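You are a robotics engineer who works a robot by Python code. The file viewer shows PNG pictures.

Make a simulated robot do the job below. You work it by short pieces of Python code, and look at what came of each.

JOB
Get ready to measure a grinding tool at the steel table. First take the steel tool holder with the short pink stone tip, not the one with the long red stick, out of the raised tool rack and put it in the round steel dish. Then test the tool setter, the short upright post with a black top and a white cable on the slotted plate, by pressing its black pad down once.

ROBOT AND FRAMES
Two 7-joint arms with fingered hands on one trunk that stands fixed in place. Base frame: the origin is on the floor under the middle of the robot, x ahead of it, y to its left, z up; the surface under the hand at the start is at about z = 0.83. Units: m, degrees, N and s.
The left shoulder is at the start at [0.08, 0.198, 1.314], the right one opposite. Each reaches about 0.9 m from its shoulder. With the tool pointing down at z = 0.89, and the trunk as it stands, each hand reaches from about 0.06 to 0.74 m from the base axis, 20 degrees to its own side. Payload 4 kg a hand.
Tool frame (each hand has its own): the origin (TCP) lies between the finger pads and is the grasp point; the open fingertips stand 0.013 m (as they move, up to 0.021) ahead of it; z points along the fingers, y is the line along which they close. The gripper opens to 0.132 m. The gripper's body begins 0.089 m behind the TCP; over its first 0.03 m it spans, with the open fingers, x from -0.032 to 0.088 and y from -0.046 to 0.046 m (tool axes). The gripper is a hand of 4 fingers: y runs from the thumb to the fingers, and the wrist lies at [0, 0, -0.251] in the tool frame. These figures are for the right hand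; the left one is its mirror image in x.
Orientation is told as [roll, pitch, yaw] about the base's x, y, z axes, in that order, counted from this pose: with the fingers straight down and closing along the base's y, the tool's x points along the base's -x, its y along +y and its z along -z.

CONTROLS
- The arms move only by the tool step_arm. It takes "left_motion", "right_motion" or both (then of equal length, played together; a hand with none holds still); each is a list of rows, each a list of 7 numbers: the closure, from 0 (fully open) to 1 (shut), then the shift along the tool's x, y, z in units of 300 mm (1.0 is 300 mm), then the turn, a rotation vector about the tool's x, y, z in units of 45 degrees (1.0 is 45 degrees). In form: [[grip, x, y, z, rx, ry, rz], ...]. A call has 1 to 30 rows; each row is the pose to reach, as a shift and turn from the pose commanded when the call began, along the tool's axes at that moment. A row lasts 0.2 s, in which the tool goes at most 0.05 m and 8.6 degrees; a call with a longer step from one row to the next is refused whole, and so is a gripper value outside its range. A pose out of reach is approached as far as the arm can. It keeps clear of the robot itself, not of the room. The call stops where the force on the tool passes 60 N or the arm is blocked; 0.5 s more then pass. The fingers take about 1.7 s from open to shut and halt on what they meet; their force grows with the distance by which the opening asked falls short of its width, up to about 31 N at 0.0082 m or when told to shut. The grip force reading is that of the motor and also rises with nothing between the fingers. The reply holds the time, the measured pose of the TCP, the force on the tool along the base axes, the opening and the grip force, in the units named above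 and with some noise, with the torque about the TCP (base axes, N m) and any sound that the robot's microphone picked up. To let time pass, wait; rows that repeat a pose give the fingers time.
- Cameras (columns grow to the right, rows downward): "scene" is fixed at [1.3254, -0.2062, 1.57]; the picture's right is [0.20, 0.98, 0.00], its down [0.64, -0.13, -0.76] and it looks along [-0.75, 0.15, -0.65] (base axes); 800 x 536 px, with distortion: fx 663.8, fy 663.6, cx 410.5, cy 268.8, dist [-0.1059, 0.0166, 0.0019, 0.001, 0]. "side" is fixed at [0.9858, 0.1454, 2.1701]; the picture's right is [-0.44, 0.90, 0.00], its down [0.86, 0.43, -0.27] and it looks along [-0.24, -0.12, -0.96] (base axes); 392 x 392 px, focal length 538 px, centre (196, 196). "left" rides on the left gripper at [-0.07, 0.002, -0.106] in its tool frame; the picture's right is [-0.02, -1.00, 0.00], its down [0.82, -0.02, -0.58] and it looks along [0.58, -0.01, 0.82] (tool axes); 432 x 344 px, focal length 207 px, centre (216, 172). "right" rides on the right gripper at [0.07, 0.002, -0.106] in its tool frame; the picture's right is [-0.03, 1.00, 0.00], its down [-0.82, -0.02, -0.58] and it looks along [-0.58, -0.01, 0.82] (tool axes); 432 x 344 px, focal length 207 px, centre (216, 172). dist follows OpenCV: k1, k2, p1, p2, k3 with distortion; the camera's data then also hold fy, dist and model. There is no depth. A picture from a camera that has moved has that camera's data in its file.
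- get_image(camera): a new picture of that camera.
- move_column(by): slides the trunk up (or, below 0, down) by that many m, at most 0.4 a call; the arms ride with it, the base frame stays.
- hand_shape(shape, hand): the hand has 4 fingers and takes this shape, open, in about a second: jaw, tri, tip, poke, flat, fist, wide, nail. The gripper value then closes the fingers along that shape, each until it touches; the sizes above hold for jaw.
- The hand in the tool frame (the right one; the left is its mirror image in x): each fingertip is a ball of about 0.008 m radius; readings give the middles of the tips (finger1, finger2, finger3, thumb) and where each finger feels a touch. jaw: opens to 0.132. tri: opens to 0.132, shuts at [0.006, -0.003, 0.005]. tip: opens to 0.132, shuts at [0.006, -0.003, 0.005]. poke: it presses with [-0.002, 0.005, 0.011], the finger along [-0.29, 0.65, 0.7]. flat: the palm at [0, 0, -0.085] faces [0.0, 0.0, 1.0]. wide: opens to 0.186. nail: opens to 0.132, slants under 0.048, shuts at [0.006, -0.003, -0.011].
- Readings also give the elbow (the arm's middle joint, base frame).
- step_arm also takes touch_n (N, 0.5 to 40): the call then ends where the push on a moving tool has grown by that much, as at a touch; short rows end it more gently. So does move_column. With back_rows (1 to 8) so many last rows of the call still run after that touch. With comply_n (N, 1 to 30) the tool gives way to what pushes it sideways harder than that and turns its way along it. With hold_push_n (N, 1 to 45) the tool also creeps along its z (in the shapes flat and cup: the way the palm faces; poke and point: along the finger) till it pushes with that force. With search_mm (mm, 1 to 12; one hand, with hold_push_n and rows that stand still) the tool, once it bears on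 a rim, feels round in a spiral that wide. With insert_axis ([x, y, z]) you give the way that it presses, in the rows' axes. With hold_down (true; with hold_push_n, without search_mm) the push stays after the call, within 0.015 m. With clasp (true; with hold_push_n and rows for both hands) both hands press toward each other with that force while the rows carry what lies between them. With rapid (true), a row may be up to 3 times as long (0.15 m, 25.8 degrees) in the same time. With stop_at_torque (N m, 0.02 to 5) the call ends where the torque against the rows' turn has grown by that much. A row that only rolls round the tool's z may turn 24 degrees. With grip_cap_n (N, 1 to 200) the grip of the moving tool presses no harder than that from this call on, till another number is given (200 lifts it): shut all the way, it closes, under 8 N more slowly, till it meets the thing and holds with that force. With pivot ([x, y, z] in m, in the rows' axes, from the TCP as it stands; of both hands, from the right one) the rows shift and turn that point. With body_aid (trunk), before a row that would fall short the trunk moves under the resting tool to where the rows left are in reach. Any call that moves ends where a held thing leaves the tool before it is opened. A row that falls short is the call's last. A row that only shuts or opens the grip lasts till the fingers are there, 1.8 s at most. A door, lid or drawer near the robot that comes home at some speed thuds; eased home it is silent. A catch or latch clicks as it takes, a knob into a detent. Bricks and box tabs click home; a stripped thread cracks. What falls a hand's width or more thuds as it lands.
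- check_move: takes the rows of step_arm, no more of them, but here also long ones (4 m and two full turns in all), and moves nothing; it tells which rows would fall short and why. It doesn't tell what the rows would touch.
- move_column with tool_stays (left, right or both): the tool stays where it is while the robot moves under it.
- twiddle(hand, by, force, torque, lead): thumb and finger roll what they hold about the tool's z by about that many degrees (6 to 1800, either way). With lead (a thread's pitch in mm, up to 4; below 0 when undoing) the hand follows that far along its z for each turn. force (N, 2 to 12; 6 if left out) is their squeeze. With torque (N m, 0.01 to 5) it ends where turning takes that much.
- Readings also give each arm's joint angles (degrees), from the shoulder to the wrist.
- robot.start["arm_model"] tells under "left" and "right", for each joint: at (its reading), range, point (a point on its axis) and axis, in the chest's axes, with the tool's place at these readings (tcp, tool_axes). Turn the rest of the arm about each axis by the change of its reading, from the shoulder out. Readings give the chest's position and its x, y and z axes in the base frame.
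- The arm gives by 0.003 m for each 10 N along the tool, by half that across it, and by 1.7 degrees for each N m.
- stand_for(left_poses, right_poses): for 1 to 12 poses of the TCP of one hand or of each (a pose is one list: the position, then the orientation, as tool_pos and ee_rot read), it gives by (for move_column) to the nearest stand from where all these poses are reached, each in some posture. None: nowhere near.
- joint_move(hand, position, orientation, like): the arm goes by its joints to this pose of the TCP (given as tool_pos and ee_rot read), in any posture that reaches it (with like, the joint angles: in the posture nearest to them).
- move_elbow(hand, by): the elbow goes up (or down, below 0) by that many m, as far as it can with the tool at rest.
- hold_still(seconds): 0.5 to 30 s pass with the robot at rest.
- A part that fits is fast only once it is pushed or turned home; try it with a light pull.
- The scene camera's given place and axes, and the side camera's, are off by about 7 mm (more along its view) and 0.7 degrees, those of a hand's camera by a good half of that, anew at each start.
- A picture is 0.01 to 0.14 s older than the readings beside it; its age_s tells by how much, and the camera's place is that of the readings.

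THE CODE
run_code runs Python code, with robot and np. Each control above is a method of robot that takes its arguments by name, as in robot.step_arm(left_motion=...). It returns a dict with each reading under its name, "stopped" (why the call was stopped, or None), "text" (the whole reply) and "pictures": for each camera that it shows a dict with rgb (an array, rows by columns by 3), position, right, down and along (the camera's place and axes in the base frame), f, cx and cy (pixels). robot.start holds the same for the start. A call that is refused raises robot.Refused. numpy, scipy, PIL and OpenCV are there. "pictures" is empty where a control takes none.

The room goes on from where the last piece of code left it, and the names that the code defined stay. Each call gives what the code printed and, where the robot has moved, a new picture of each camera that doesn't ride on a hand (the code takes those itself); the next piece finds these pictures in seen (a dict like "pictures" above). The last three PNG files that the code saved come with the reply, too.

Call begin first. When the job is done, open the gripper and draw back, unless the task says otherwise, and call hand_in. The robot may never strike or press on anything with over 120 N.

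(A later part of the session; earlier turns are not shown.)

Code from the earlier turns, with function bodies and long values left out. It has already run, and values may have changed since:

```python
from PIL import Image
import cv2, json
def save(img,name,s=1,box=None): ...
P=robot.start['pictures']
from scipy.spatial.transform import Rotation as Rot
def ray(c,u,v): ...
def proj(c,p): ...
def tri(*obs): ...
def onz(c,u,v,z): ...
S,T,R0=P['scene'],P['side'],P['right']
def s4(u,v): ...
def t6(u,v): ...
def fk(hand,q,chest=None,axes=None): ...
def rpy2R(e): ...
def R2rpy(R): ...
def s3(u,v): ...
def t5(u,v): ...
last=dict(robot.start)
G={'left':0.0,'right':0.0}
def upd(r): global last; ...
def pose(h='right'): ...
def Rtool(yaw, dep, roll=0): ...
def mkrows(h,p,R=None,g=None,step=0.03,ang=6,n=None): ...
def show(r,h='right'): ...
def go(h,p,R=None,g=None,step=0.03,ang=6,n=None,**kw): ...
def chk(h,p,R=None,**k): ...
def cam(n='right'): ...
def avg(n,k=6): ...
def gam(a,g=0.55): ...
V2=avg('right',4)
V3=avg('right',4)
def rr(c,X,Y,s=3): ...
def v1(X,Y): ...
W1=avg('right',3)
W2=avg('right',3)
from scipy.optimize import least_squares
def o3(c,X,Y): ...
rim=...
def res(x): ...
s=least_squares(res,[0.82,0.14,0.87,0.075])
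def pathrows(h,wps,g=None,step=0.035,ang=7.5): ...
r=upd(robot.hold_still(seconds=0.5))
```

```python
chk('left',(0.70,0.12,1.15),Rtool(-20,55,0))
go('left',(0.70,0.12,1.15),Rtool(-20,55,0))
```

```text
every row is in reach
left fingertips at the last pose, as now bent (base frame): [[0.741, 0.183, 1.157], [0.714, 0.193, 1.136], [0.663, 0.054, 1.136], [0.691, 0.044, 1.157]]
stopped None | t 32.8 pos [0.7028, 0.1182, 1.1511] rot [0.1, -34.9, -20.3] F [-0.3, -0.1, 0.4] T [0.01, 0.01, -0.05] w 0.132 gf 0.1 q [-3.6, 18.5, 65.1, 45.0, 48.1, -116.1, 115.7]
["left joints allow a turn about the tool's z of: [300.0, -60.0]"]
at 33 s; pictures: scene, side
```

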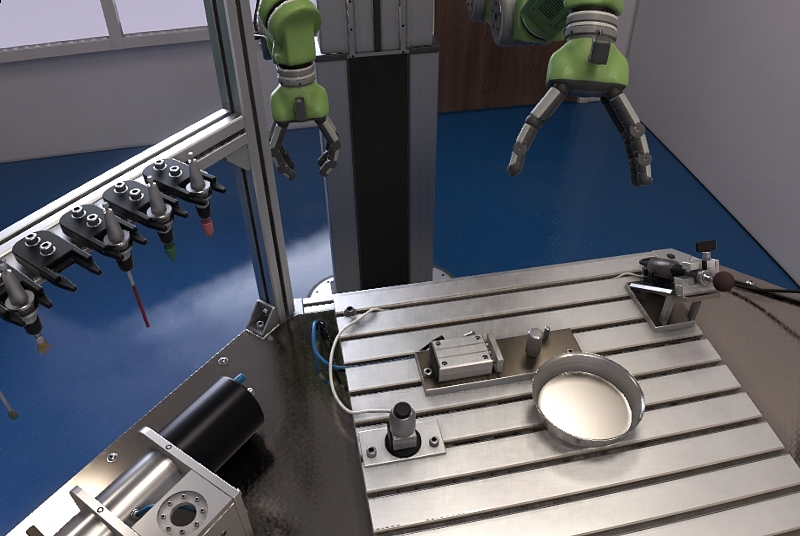

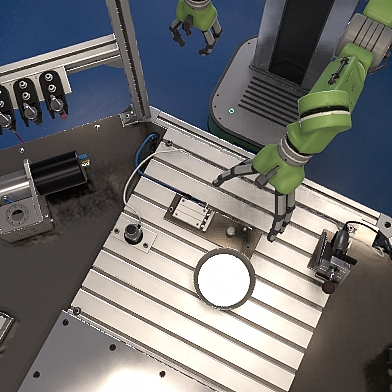

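```python
go('left',(0.70,0.12,1.15),Rtool(-20,55,90),g=0.5,ang=8)
go('left',(0.70,0.12,1.15),Rtool(-20,55,180),ang=8)
H=np.array([0.6986,-0.3104,1.198])
Rg=Rtool(-56,30,180)
def tcp_for(gp,R,pair=np.array([-0.018,0,0.005])): return np.array(gp)-R@pair
Pg=tcp_for(H,Rg);print(Pg,Rg)
rows=pathrows('left',[((0.68,-0.10,1.25),Rtool(-48,35,180)),(Pg-0.08*Rg[:,2],Rg),(Pg,Rg),(Pg+[0.04,0.04,0],Rg)]);print(len(rows))
print(robot.check_move(left_motion=rows)['text'])
```

```text
stopped None | t 35.8 pos [0.6986, 0.1211, 1.1476] rot [35.1, 0.0, -109.6] F [0.0, -0.7, -0.6] T [-0.01, 0.01, 0.0] w 0.066 gf 0.0 q [-3.2, 20.5, 55.8, 56.1, 51.3, -121.5, 29.7]
["left joints allow a turn about the tool's z of: [210.0, -150.0]"]
stopped None | t 39.3 pos [0.6991, 0.1205, 1.1514] rot [0.4, 35.1, 159.9] F [0.3, -1.1, -0.3] T [0.04, 0.03, 0.0] w 0.066 gf 0.2 q [-3.0, 26.2, 43.7, 66.3, 55.9, -127.7, -56.4]
["left joints allow a turn about the tool's z of: [120.0, -240.0]"]
[ 0.7012 -0.3143  1.2161] [[ 0.2796 -0.829   0.4843]
 [-0.4145 -0.5592 -0.718 ]
 [ 0.866   0.     -0.5   ]]
17
every row is in reach
left fingertips at the last pose, as now bent (base frame): [[0.704, -0.294, 1.197], [0.714, -0.309, 1.228], [0.782, -0.263, 1.228], [0.773, -0.248, 1.197]]
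at 39 s; pictures: scene, side
```

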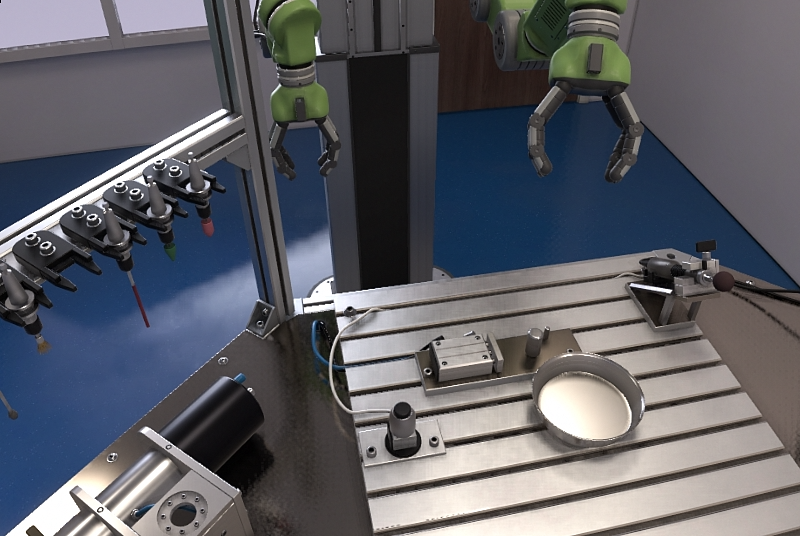

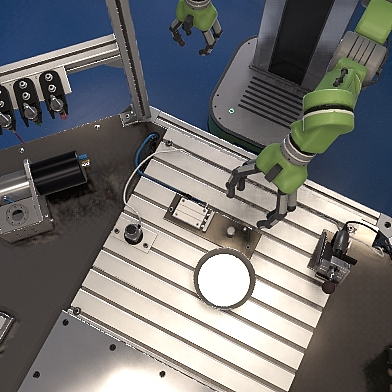

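```python
go('left',(0.68,-0.10,1.25),Rtool(-55,35,180))
go('left',(0.70,-0.21,1.23),Rtool(-80,30,180))
L1=avg('left',4); save(gam(np.rot90(L1['rgb'],2),0.8),'a.png',3)
go('left',Pg-0.08*Rg[:,2],Rg,g=0.72)
upd(robot.hold_still(seconds=1))
L2=avg('left',4); save(gam(np.rot90(L2['rgb'],2),0.8),'b.png',3)
print(last['left_fingertips'],last['left_elbow'])
```

```text
stopped None | t 41.6 pos [0.6813, -0.1015, 1.2482] rot [-0.7, 54.6, 124.8] F [0.4, 0.0, 0.6] T [-0.01, -0.03, -0.04] w 0.066 gf 0.2 q [-15.3, 36.5, 37.9, 65.1, 67.3, -111.7, -78.3]
["left joints allow a turn about the tool's z of: [90.0, -270.0]"]
stopped None | t 43.7 pos [0.6984, -0.2096, 1.2313] rot [0.0, 60.4, 99.8] F [0.5, 0.2, -0.1] T [0.01, 0.0, 0.02] w 0.066 gf 0.0 q [-18.2, 62.1, 15.2, 39.3, 80.9, -98.2, -113.0]
["left joints allow a turn about the tool's z of: [60.0, -300.0]"]
stopped None | t 45.3 pos [0.6611, -0.2567, 1.2559] rot [0.7, 60.0, 124.6] F [0.5, -0.4, 0.2] T [-0.04, 0.02, -0.01] w 0.036 gf 0.0 q [-30.8, 43.3, 30.7, 59.4, 49.6, -91.8, -80.9]
["left joints allow a turn about the tool's z of: [90.0, -260.0]"]
[[-0.0187, 0.0269, 0.0048], [0.0184, 0.027, 0.0046], [0.0179, -0.0256, 0.0062], [-0.0179, -0.0256, 0.0051]] [0.3255, 0.0512, 1.1977]
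at 46 s; pictures: scene, side, a.png, b.png
```

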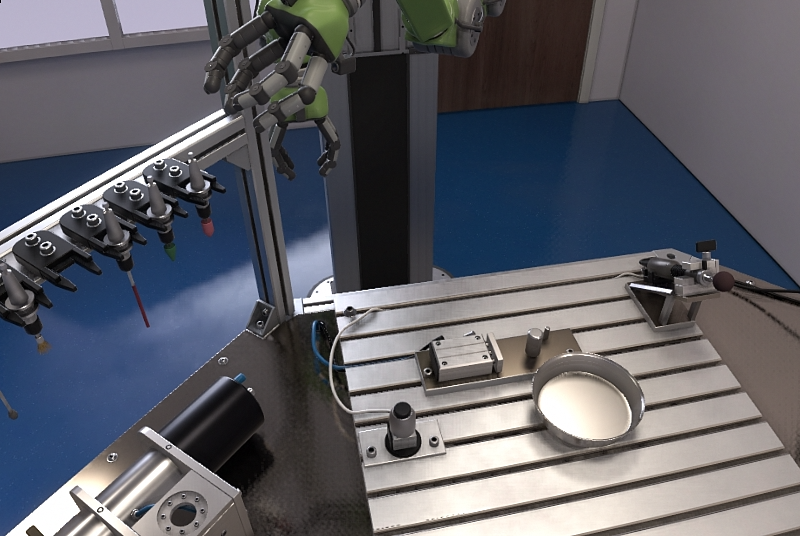

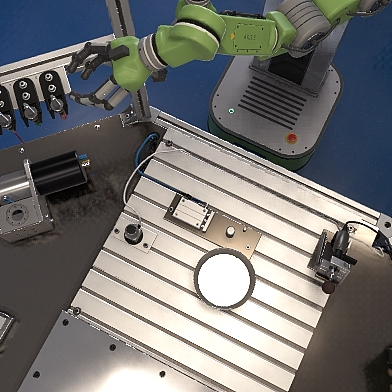

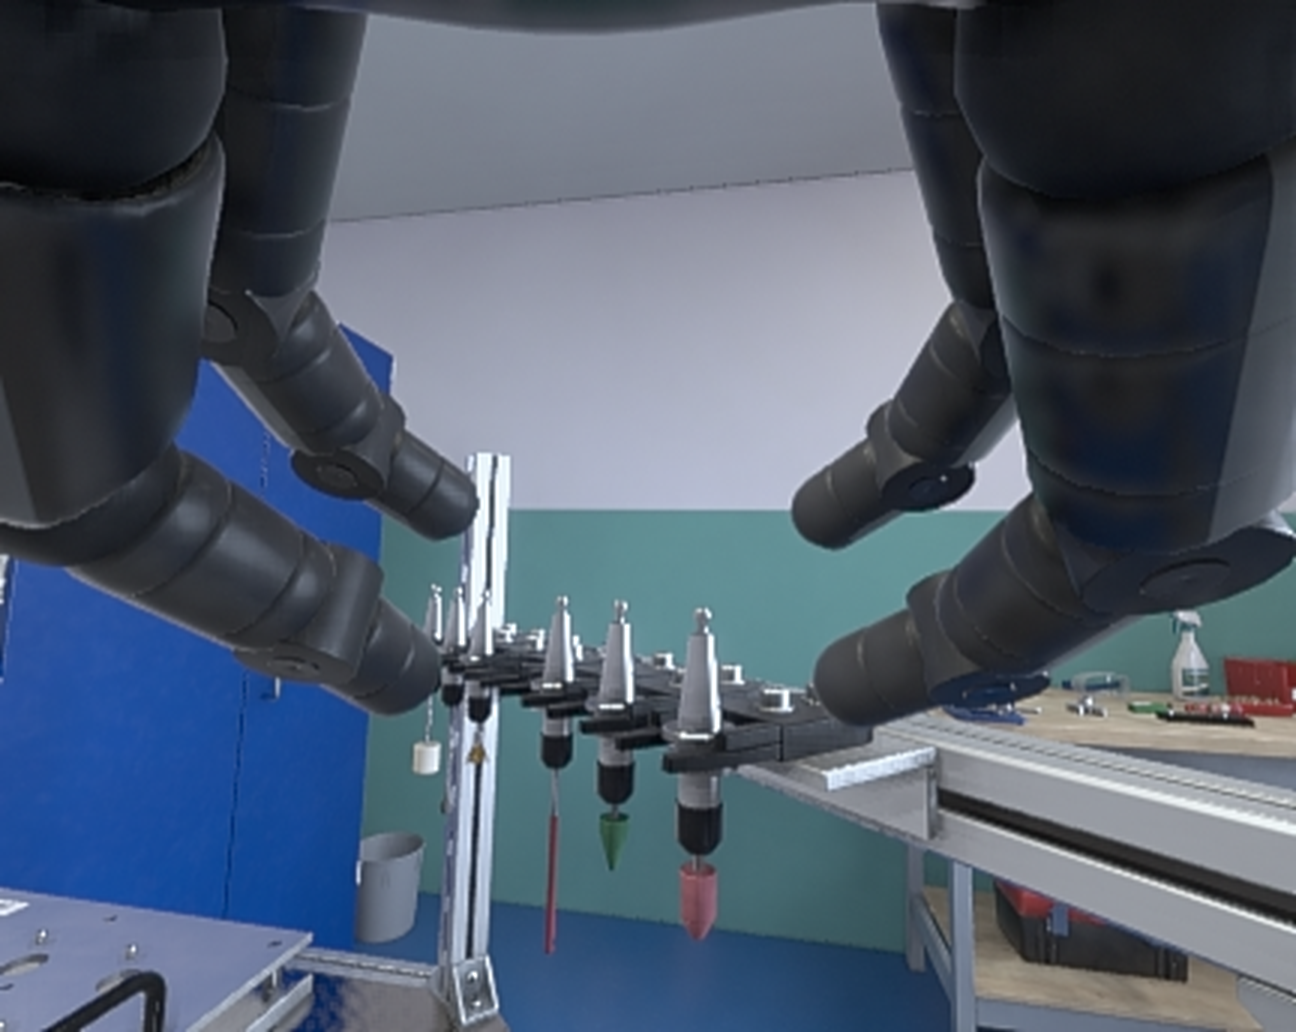

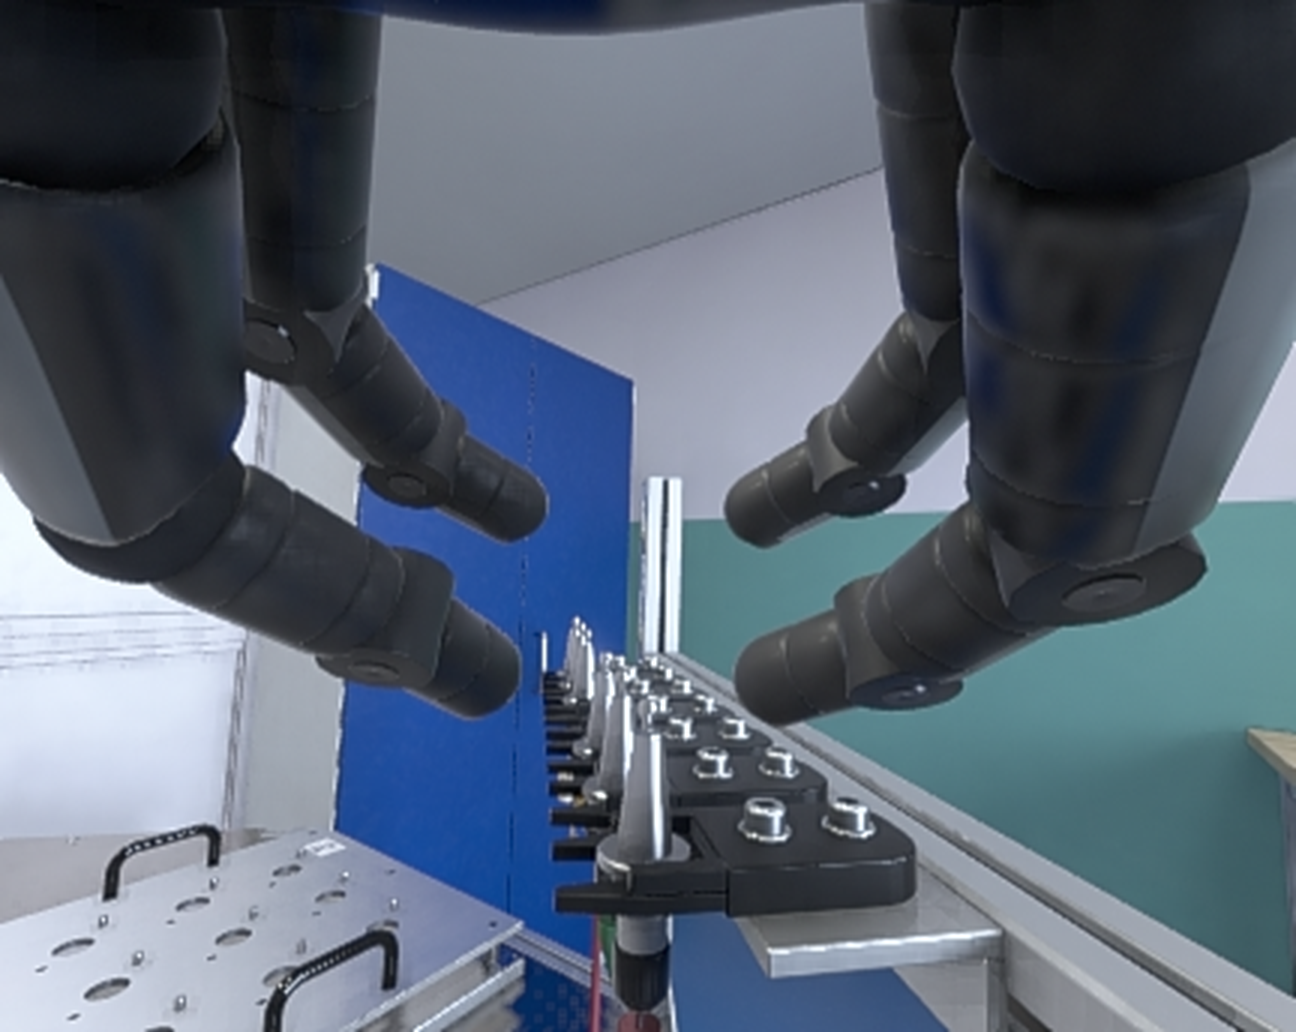

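```python
def camR(c): 
    M=np.array([c['right'],c['down'],c['along']]).T
    U,_,Vt=np.linalg.svd(M);return U@Vt
# nominal mounts from start data
MNT={}
for h in ['left','right']:
    p=np.array(robot.start[h+'_tool_pos']);R=rpy2R(robot.start[h+'_ee_rot']);c=P[h]
    MNT[h]=(R.T@(c['position']-p),R.T@camR(c))
print(MNT)
def corr(c,x):
    c2=dict(c);R=camR(c);c2['position']=np.array(c['position'])+R@x[:3]
    R2=R@Rot.from_rotvec(x[3:6]).as_matrix();c2['right'],c2['down'],c2['along']=R2.T;return c2
def toolcam(h):
    p,R=MNT[h];return dict(position=p,right=R[:,0],down=R[:,1],along=R[:,2],f=207.2,cx=216.,cy=172.)
def uv(X,Y): return np.array([432-X/3,344-Y/3])
tips=[]
# left: picture-left (rotated) is tool -y
for y,pts in [(0.0262,[(475,673),(780,681),(513,507),(760,513)]),(0.041,[(394,670),(859,680),(441,504),(828,513)])]:
    for (xx,sy),q in zip([(-0.018,-1),(-0.018,1),(0.018,-1),(0.018,1)],pts): tips.append(('left',np.array([xx,sy*y,0.005]),uv(*q)))
for (xx,sy),q in zip([(0.018,1),(0.018,-1),(-0.018,1),(-0.018,-1)],[(380,627),(897,607),(409,480),(857,465)]): tips.append(('right',np.array([xx,sy*0.051,0.005]),uv(*q)))
for (xx,sy),q in zip([(0.018,1),(0.018,-1),(-0.018,1),(-0.018,-1)],[(1038,399),(287,425),(985,549),(344,566)]): tips.append(('right',np.array([xx,sy*0.0738,0.005]),np.array(q)/3))
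for h,p,q in tips: print(h,p,q,proj(toolcam(h),p))
def ob(k,t): return (k,t[0],np.array(t[1:],float))
PT={
'knob':[ob('right',v1(622,118)),ob('right',rr(V2,654,388)),ob('right',rr(V3,657,396)),ob('left',rr(L1,702,607)),ob('left',rr(L2,651,697)),ob('scene',s4(763,211)),ob('side',t6(313,398))],
'tip':[ob('right',v1(637,865)),ob('right',rr(V2,667,713)),ob('right',rr(V3,666,705)),ob('left',rr(L1,698,940)),ob('scene',s4(840,545))],
'gknob':[ob('right',v1(451,125)),ob('right',rr(V2,560,413)),ob('right',rr(V3,629,420)),ob('left',rr(L1,621,600)),ob('scene',s4(598,309)),ob('side',t6(150,447))],
'gtip':[ob('right',v1(467,748)),ob('right',rr(V2,568,683)),ob('right',rr(V3,637,668)),ob('left',rr(L1,612,871)),ob('scene',s4(695,643))],
'rtip':[ob('right',v1(362,940)),ob('right',rr(V2,503,786)),ob('left',rr(L1,549,952)),ob('scene',s4(593,908)),ob('side',t6(145,678))],
'bolt2':[ob('right',v1(823,315)),ob('right',rr(V2,725,479)),ob('right',rr(V3,755,479)),ob('left',rr(L1,777,691)),ob('left',rr(L2,765,804)),ob('scene',s4(699,275)),ob('side',(T,716/14,60+379/14))],
'bolt1':[ob('right',v1(945,301)),ob('right',rr(V2,767,480)),ob('right',rr(V3,822,478)),ob('left',rr(L2,849,803)),ob('scene',s4(637,247)),ob('side',(T,672/14,60+224/14))],
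'pc':[ob('right',v1(912,487)),ob('right',rr(V2,786,536)),ob('right',rr(V3,761,541)),ob('left',rr(L1,828,771)),ob('left',rr(L2,772,951)),ob('side',(T,1003/14,60+445/14))],
'setter':[ob('right',o3(W1,546,436)),ob('right',o3(W2,192,336)),ob('right',(R0,367/2,353/2)),ob('scene',(S,330+289/4,300+433/4)),ob('side',(T,100+153/5,180+243/5))],
'pin':[ob('right',o3(W1,1061,177)),ob('right',o3(W2,738,180)),ob('right',(R0,618/2,224/2)),ob('scene',(S,330+822/4,300+133/4)),ob('side',(T,100+654/5,180+250/5))],
'spc':[ob('right',o3(W1,649,391)),ob('right',o3(W2,368,311)),ob('right',(R0,425/2,335/2)),ob('scene',(S,330+464/4,300+610/4)),ob('side',(T,100+238/5,180+366/5))],
}
KS=['left','right','scene','side']
def ba():
    names=list(PT)
    x0=np.concatenate([np.zeros(24)]+[tri(*[(c,*q) for k,c,q in PT[n]])[0] for n in names])
    def f(x):
        C={k:x[6*i:6*i+6] for i,k in enumerate(KS)};r=[]
        for k in KS:
            s=np.array([.004,.004,.009,.007,.007,.007])*(1 if k in('left','right') else 1.8)
            r+=list(C[k]/s)
        for h,p,q in tips: r+=list((proj(corr(toolcam(h),C[h]),p)-q)/1.0)
        for i,n in enumerate(names):
            for k,c,q in PT[n]: r+=list((proj(corr(c,C[k]),x[24+3*i:27+3*i])-q)/0.7)
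        return np.array(r)
    s=least_squares(f,x0,loss='soft_l1',f_scale=2)
    C={k:s.x[6*i:6*i+6] for i,k in enumerate(KS)};X={n:s.x[24+3*i:27+3*i] for i,n in enumerate(names)}
    print('rms',np.sqrt(np.mean(s.fun**2)),np.abs(s.fun).max());return C,X
C,X=ba()
for k in C: print(k,C[k][:3]*1000,np.degrees(C[k][3:]))
for n in X: print(n,X[n])
```

```text
{'left': (array([-0.0699, -0.0006, -0.1068]), array([[-0.023 ,  0.8165,  0.5769],
       [-0.9997, -0.0186, -0.0136],
       [-0.0004, -0.577 ,  0.8167]])), 'right': (array([ 0.0684,  0.0022, -0.106 ]), array([[-0.0271, -0.815 , -0.5788],
       [ 0.9996, -0.0218, -0.0161],
       [ 0.0005, -0.5791,  0.8153]]))}
left [-0.018  -0.0262  0.005 ] [273.6667 119.6667] [257.4772 135.1013]
left [-0.018   0.0262  0.005 ] [172. 117.] [167.9506 133.2162]
left [ 0.018  -0.0262  0.005 ] [261. 175.] [250.2233 183.2569]
left [0.018  0.0262 0.005 ] [178.6667 173.    ] [173.7827 181.8896]
left [-0.018 -0.041  0.005] [300.6667 120.6667] [282.5742 135.6298]
left [-0.018  0.041  0.005] [145.6667 117.3333] [142.4737 132.6798]
left [ 0.018 -0.041  0.005] [285. 176.] [271.6755 183.6407]
left [0.018 0.041 0.005] [156. 173.] [152.0536 181.5009]
right [0.018 0.051 0.005] [305.3333 135.    ] [303.4809 129.6936]
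right [ 0.018 -0.051  0.005] [133.     141.6667] [126.9649 134.1016]
right [-0.018  0.051  0.005] [295.6667 184.    ] [291.8806 179.5217]
right [-0.018 -0.051  0.005] [146.3333 189.    ] [141.5235 182.701 ]
right [0.018  0.0738 0.005 ] [346. 133.] [343.6064 128.6916]
right [ 0.018  -0.0738  0.005 ] [ 95.6667 141.6667] [ 88.1642 135.0706]
right [-0.018   0.0738  0.005 ] [328.3333 183.    ] [325.9744 178.8008]
right [-0.018  -0.0738  0.005 ] [114.6667 188.6667] [108.3907 183.4016]
rms 0.8229785139073887 2.60059036481798
left [-7.6881  6.1676 11.7079] [0.2443 1.035  0.3764]
right [-1.833  -3.1474 -2.8386] [-0.1188 -0.4237  0.3101]
scene [-0.5117 -0.7044 10.8851] [ 0.1077 -0.0398  0.2497]
side [-0.6582 -1.5311  3.9929] [-0.461  -0.1656  0.0578]
knob [ 0.6951 -0.3117  1.2196]
tip [ 0.695  -0.3118  1.1115]
gknob [ 0.7331 -0.3493  1.2194]
gtip [ 0.7334 -0.3494  1.1127]
rtip [ 0.7707 -0.3878  1.0562]
bolt2 [ 0.6705 -0.3362  1.1896]
bolt1 [ 0.6525 -0.3543  1.1899]
pc [ 0.655  -0.3057  1.1696]
setter [ 0.8155 -0.1171  0.9038]
pin [0.7081 0.0966 0.8826]
spc [ 0.8439 -0.0654  0.8347]
at 46 s; pictures: none, as the robot has not moved
```

```python
def cc(n,k=4): return corr(avg(n,k),C[n])
def overlay(c,pts,name,s=3,rot=True,box=None,g=0.8):
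    a=gam(c['rgb'],g).astype(np.uint8)
    im=cv2.resize(a,None,fx=s,fy=s,interpolation=cv2.INTER_CUBIC)
    for p,r,col in pts:
        q=proj(c,p)*s; d=(np.array(p)-c['position'])@c['along']
        cv2.circle(im,(int(round(q[0])),int(round(q[1]))),max(2,int(r*c['f']/d*s)),col,1,cv2.LINE_AA)
    if rot: im=np.rot90(im,2)
    if box: im=im[box[1]*s:box[3]*s,box[0]*s:box[2]*s]
    Image.fromarray(np.ascontiguousarray(im)).save(name)
def tipsW(h):
    p,R=pose(h);return [p+R@np.array(t) for t in last[h+'_fingertips']]
H=np.array([0.695,-0.3117,1.199])
Pg=tcp_for(H,Rg)
go('left',Pg-0.03*Rg[:,2],Rg,g=0.77,step=0.015)
upd(robot.hold_still(seconds=1))
L3r=avg('left');L3=corr(L3r,C['left'])
def marks(): return [(t,0.008,(0,255,0)) for t in tipsW('left')]+[(X[n],0.001,(255,0,0)) for n in ['knob','tip','bolt1','bolt2','pc']]+[(H,0.001,(255,255,0))]
overlay(L3,marks(),'a.png',s=5,box=(100,130,340,344))
overlay(cc('scene'),marks(),'b.png',s=6,rot=False,box=(130,70,320,250))
print(tipsW('left'))
```

```text
stopped None | t 47.6 pos [0.6827, -0.2953, 1.2308] rot [-0.7, 59.9, 123.2] F [-0.5, 0.4, -0.5] T [-0.03, -0.01, 0.0] w 0.0299 gf 0.0 q [-33.0, 50.3, 23.1, 51.9, 44.3, -81.3, -87.1]
["left joints allow a turn about the tool's z of: [80.0, -270.0]"]
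[array([ 0.6613, -0.3035,  1.2135]), array([ 0.6711, -0.319 ,  1.2444]), array([ 0.71  , -0.2936,  1.2445]), array([ 0.6995, -0.278 ,  1.213 ])]
at 49 s; pictures: scene, side, a.png, b.png
```

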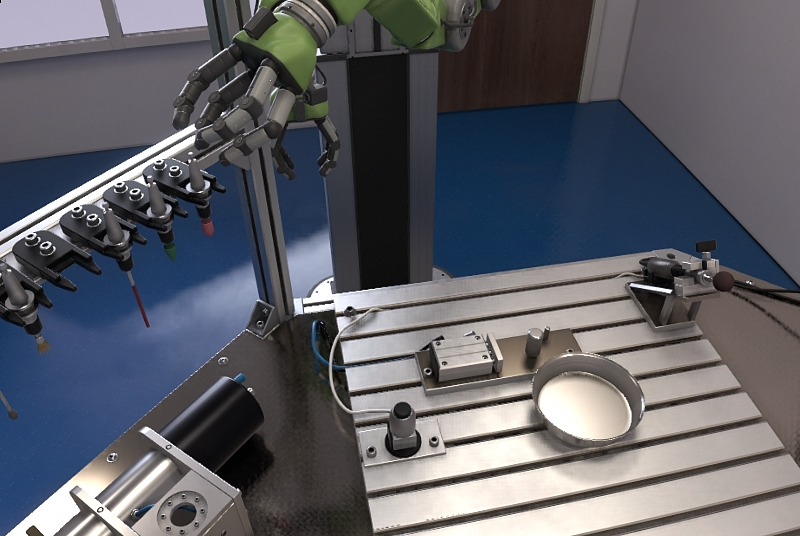

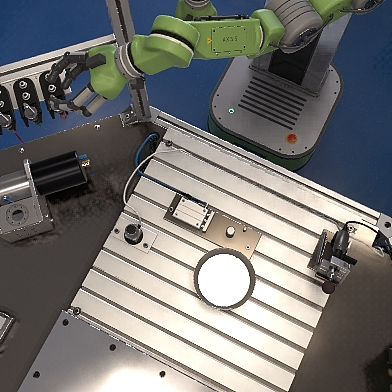

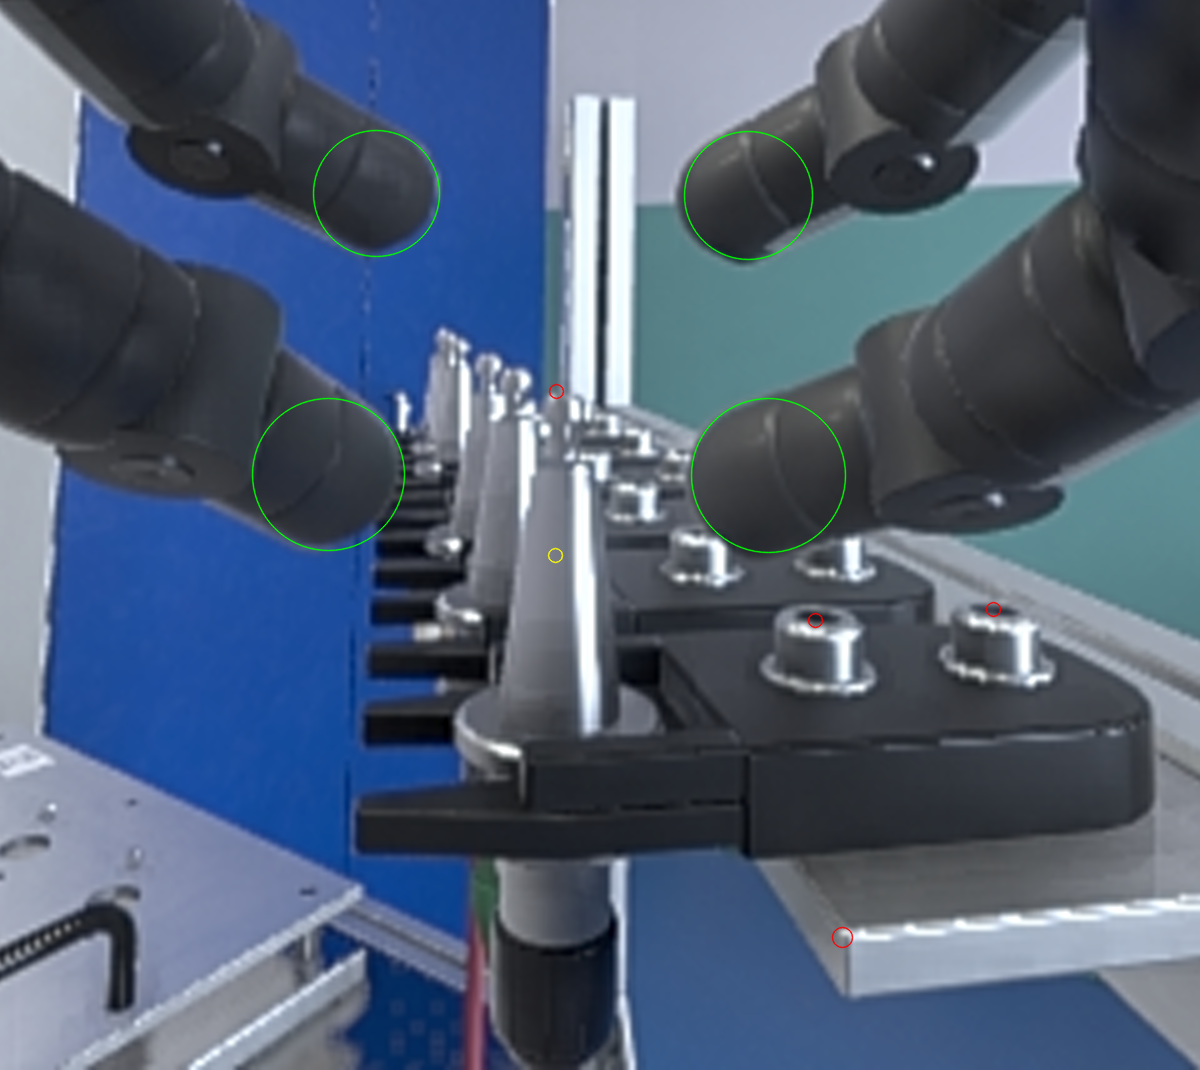

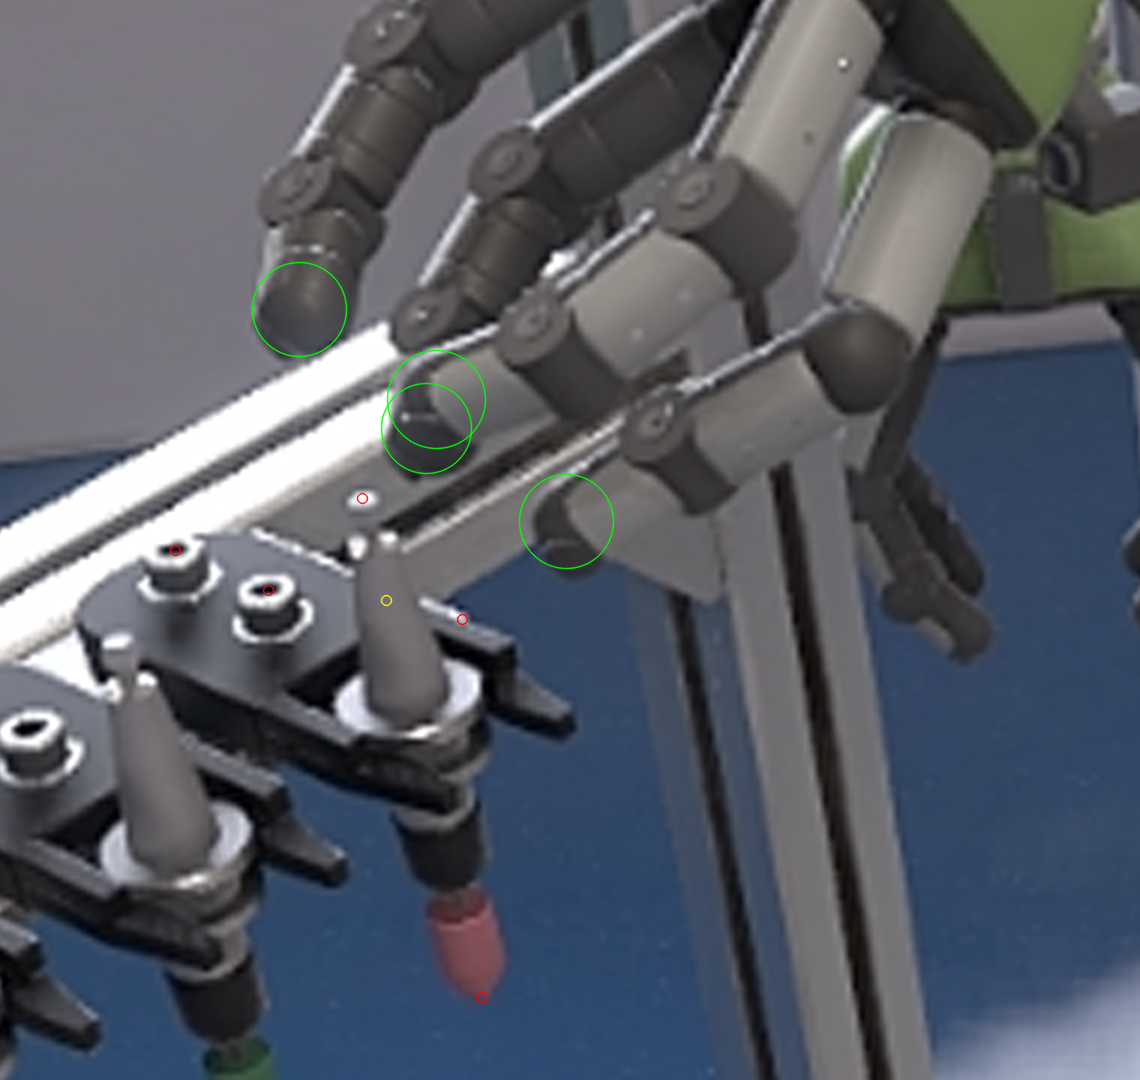

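```python
H=np.array([0.6948,-0.312,1.198])
Pg=tcp_for(H,Rg)
go('left',Pg,Rg,g=0.81,step=0.006,touch_n=4)
upd(robot.hold_still(seconds=1))
overlay(cc('left'),marks(),'a.png',s=5,box=(100,130,340,344))
overlay(cc('scene'),marks(),'b.png',s=6,rot=False,box=(130,70,320,250))
overlay(cc('side'),marks(),'c.png',s=10,rot=False,box=(15,55,115,135))
tw=tipsW('left');print(tw,(tw[0]+tw[3])/2,last['left_mean force'])
```

```text
stopped None | t 50.2 pos [0.6982, -0.3142, 1.2163] rot [0.2, 59.8, 124.2] F [1.4, -0.2, -0.2] T [0.0, 0.01, -0.01] w 0.0265 gf 0.1 q [-33.8, 56.0, 17.7, 45.6, 42.3, -74.4, -90.8]
["left joints allow a turn about the tool's z of: [80.0, -270.0]"]
[array([ 0.6787, -0.3218,  1.1978]), array([ 0.6892, -0.337 ,  1.2291]), array([ 0.7233, -0.3141,  1.2294]), array([ 0.7128, -0.2986,  1.198 ])] [ 0.6957 -0.3102  1.1979] [0.13, 0.16, -0.02]
at 51 s; pictures: scene, side, a.png, b.png, c.png
```

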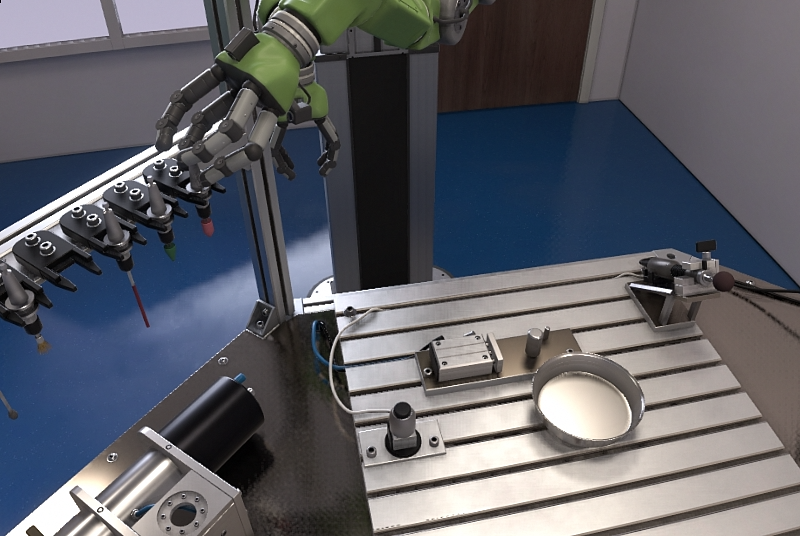

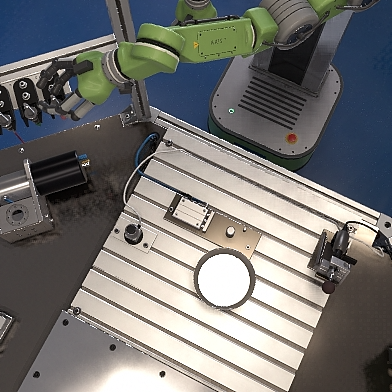

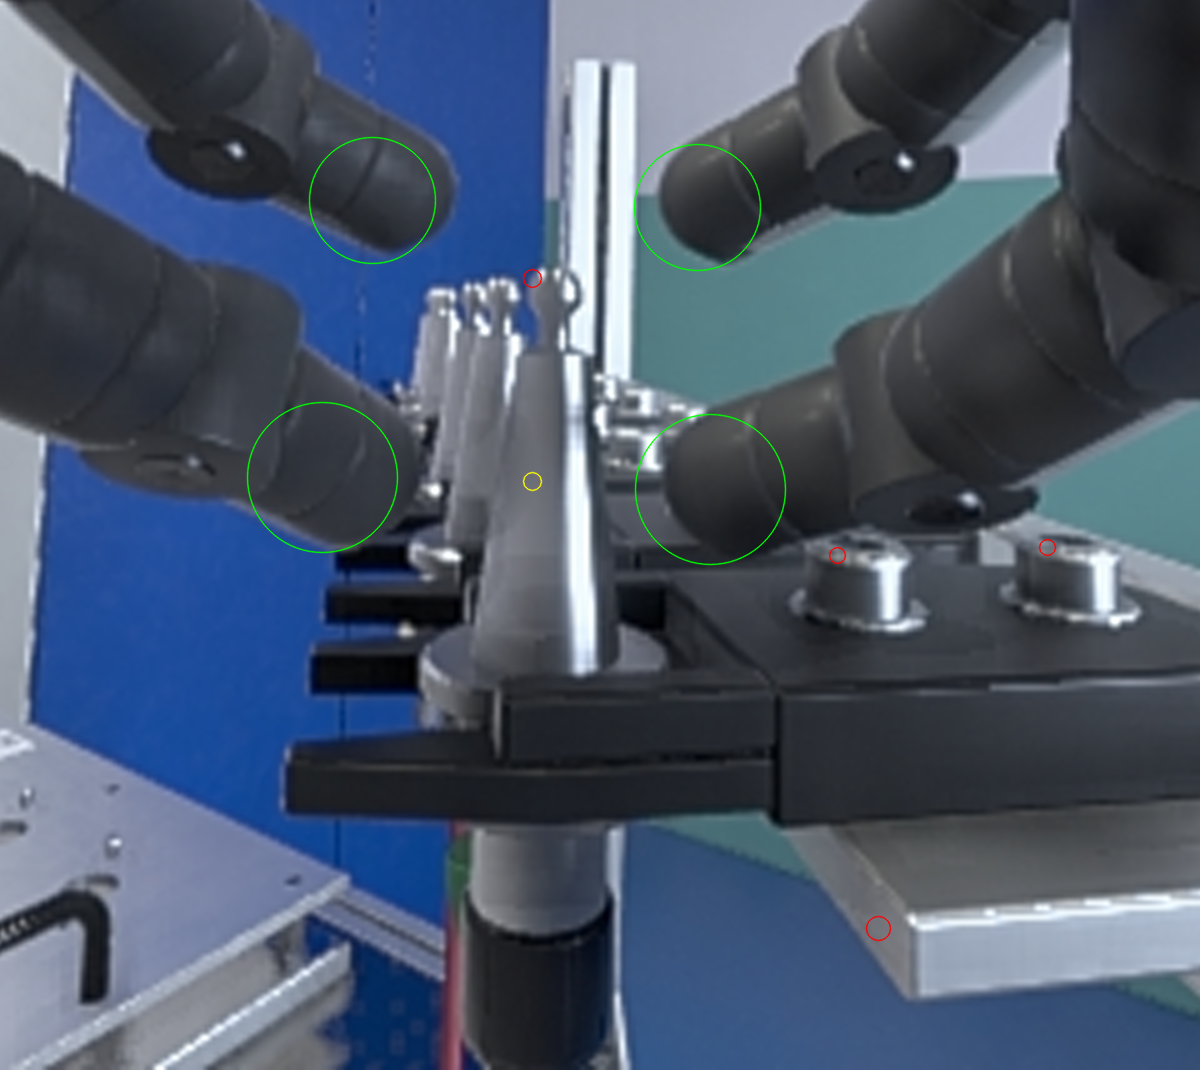

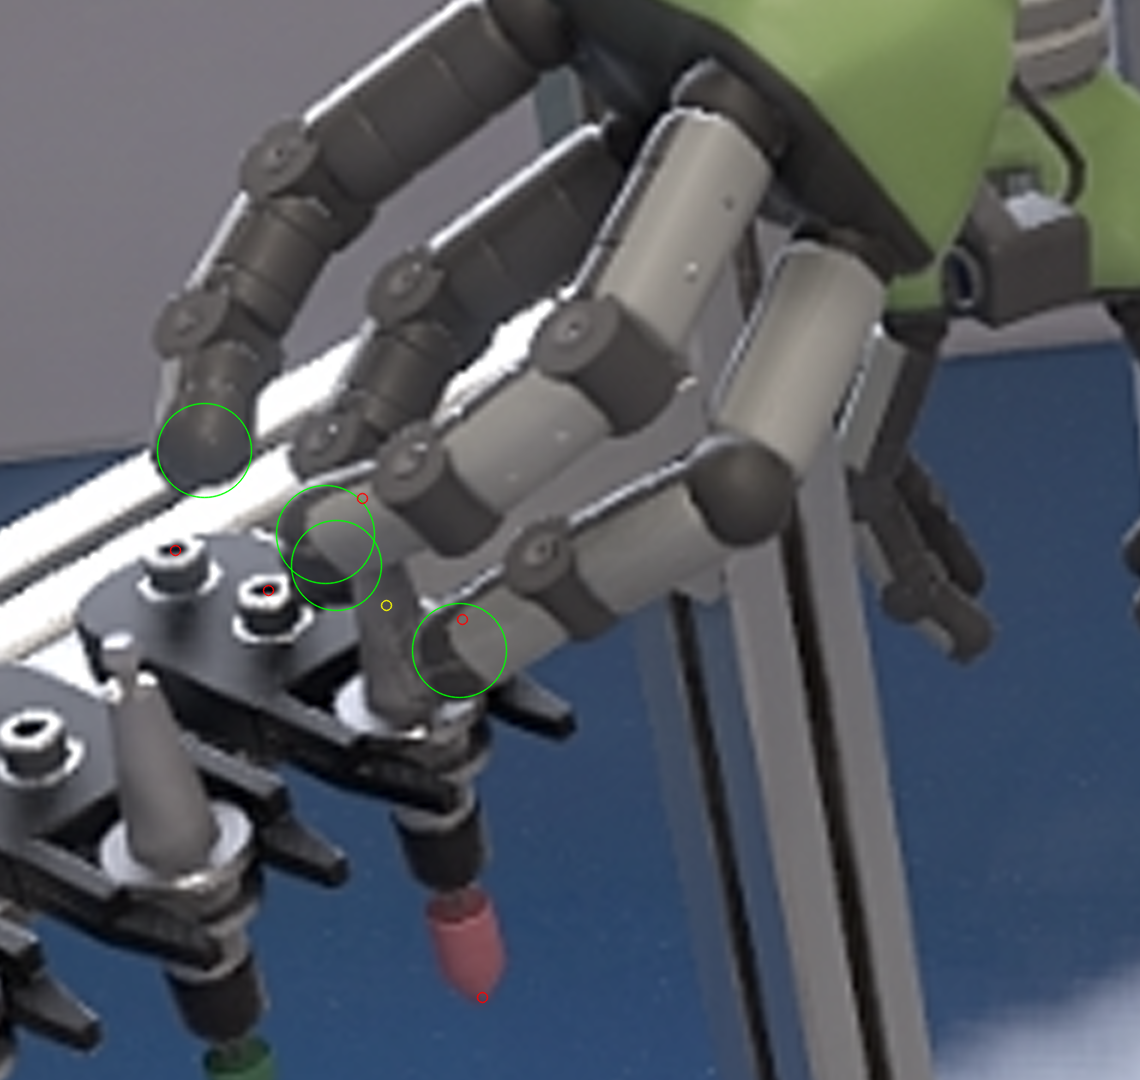

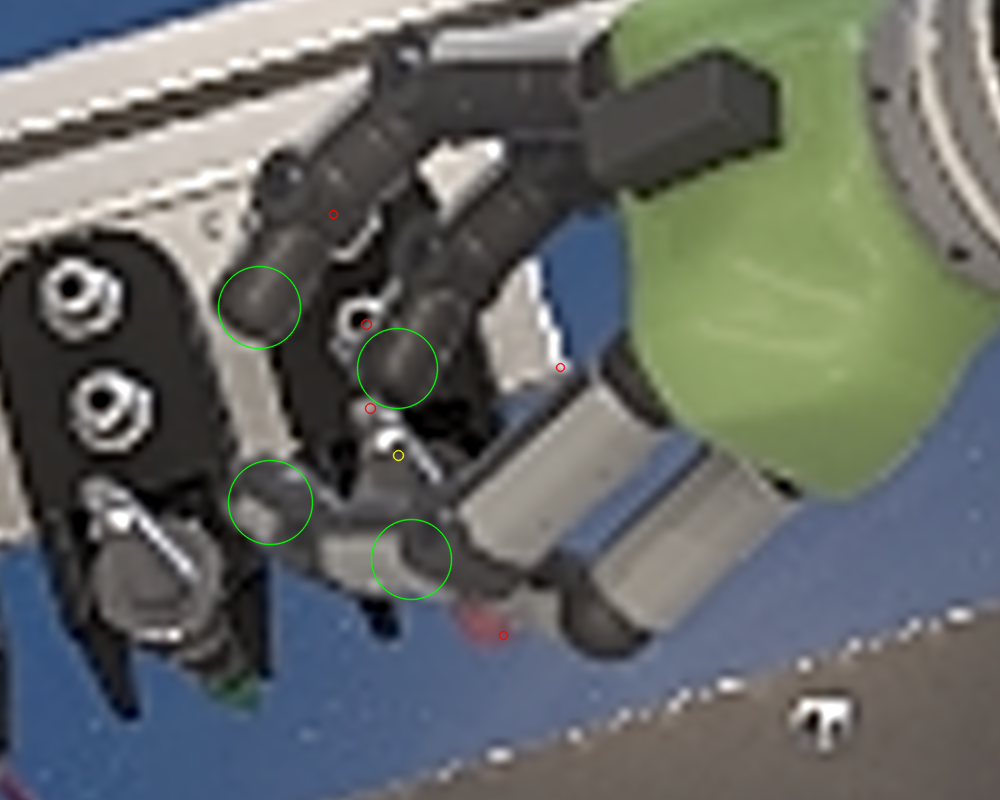

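```python
def rel(h,d,g=None,n=1,rv=(0,0,0),hold=0,**kw):
    p,R=pose(h); g=G[h] if g is None else g
    dp=R.T@np.array(d,float); rv=R.T@np.array(rv,float)
    rows=[[float(x) for x in [g,*(dp*k/n/0.3),*(rv*k/n/45)]] for k in range(1,n+1)]
    rows+=[rows[-1]]*hold
    r=upd(robot.step_arm(**{h+'_motion':rows},**kw));G[h]=g;show(r,h);return r
rel('left',[0.0002,-0.0018,-0.0018],n=2,touch_n=4)
r=rel('left',[0,0,0],g=1.0,hold=6,grip_cap_n=7)
print(r['text'])
c=cc('left');overlay(c,[],'a.png',s=5,box=(100,130,340,344))
overlay(cc('scene'),[],'b.png',s=6,rot=False,box=(130,70,320,250))
```

```text
stopped None | t 51.9 pos [0.6968, -0.3148, 1.2152] rot [0.2, 59.7, 124.2] F [0.1, -0.1, -0.5] T [0.01, -0.03, 0.02] w 0.0265 gf 0.1 q [-33.9, 56.3, 17.4, 45.3, 42.1, -74.0, -91.1]
["left joints allow a turn about the tool's z of: [80.0, -270.0]"]
stopped None | t 54.1 pos [0.6967, -0.3148, 1.2155] rot [0.1, 59.8, 124.2] F [-0.3, -1.0, 1.2] T [0.04, 0.0, 0.01] w 0.0051 gf 6.5 q [-33.9, 56.3, 17.4, 45.4, 42.1, -74.0, -91.0]
["left joints allow a turn about the tool's z of: [80.0, -270.0]"]
time_s: 54.1
left_tool_pos: [0.6967, -0.3148, 1.2155]
left_ee_rot: [0.1, 59.8, 124.2]
left_wrist_force: [-0.3, -1.0, 1.2]
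left_mean force: [-0.24, 0.02, 0.19]
left_torque: [0.04, 0.0, 0.01]
left_gripper_width: 0.0051
left_grip_force: 6.5
left_shape: jaw
left_fingertips: [[-0.017, 0.0103, 0.0046], [0.0179, 0.0055, 0.0042], [0.0181, -0.0058, 0.0033], [-0.0174, -0.0125, 0.0053]]
left_touch: [[-0.0195, 0.0048, 0.0057], -, -, [-0.0198, -0.0062, 0.0056]]
left_joint angles: [-33.9, 56.3, 17.4, 45.4, 42.1, -74.0, -91.0]
left_elbow: [0.3413, 0.0232, 1.2293]
right_tool_pos: [0.3286, -0.1898, 0.9685]
right_ee_rot: [0.2, -5.0, -0.3]
right_wrist_force: [-0.7, 0.8, -0.3]
right_mean force: [-0.05, -0.07, -0.12]
right_torque: [-0.01, -0.02, -0.01]
right_gripper_width: 0.039
right_grip_force: 0.1
right_shape: jaw
right_fingertips: [[0.0176, 0.0268, 0.0055], [-0.0179, 0.0272, 0.0056], [-0.0174, -0.0265, 0.0044], [0.0185, -0.0283, 0.0067]]
right_joint angles: [-2.3, -58.1, 75.8, 103.0, 113.6, 155.1, 26.3]
right_elbow: [0.0263, -0.2019, 1.0965]
left joints allow a turn about the tool's z of: [80.0, -270.0]
trunk travel left (down, up): [-0.743, 0.097]
chest position: [0.0021, -0.0014, 1.3339]
chest axes: [[1.0, 0.0, -0.0019], [0.0, 1.0, 0.0012], [0.0019, -0.0012, 1.0]]
at 54 s; pictures: scene, side, a.png, b.png
```

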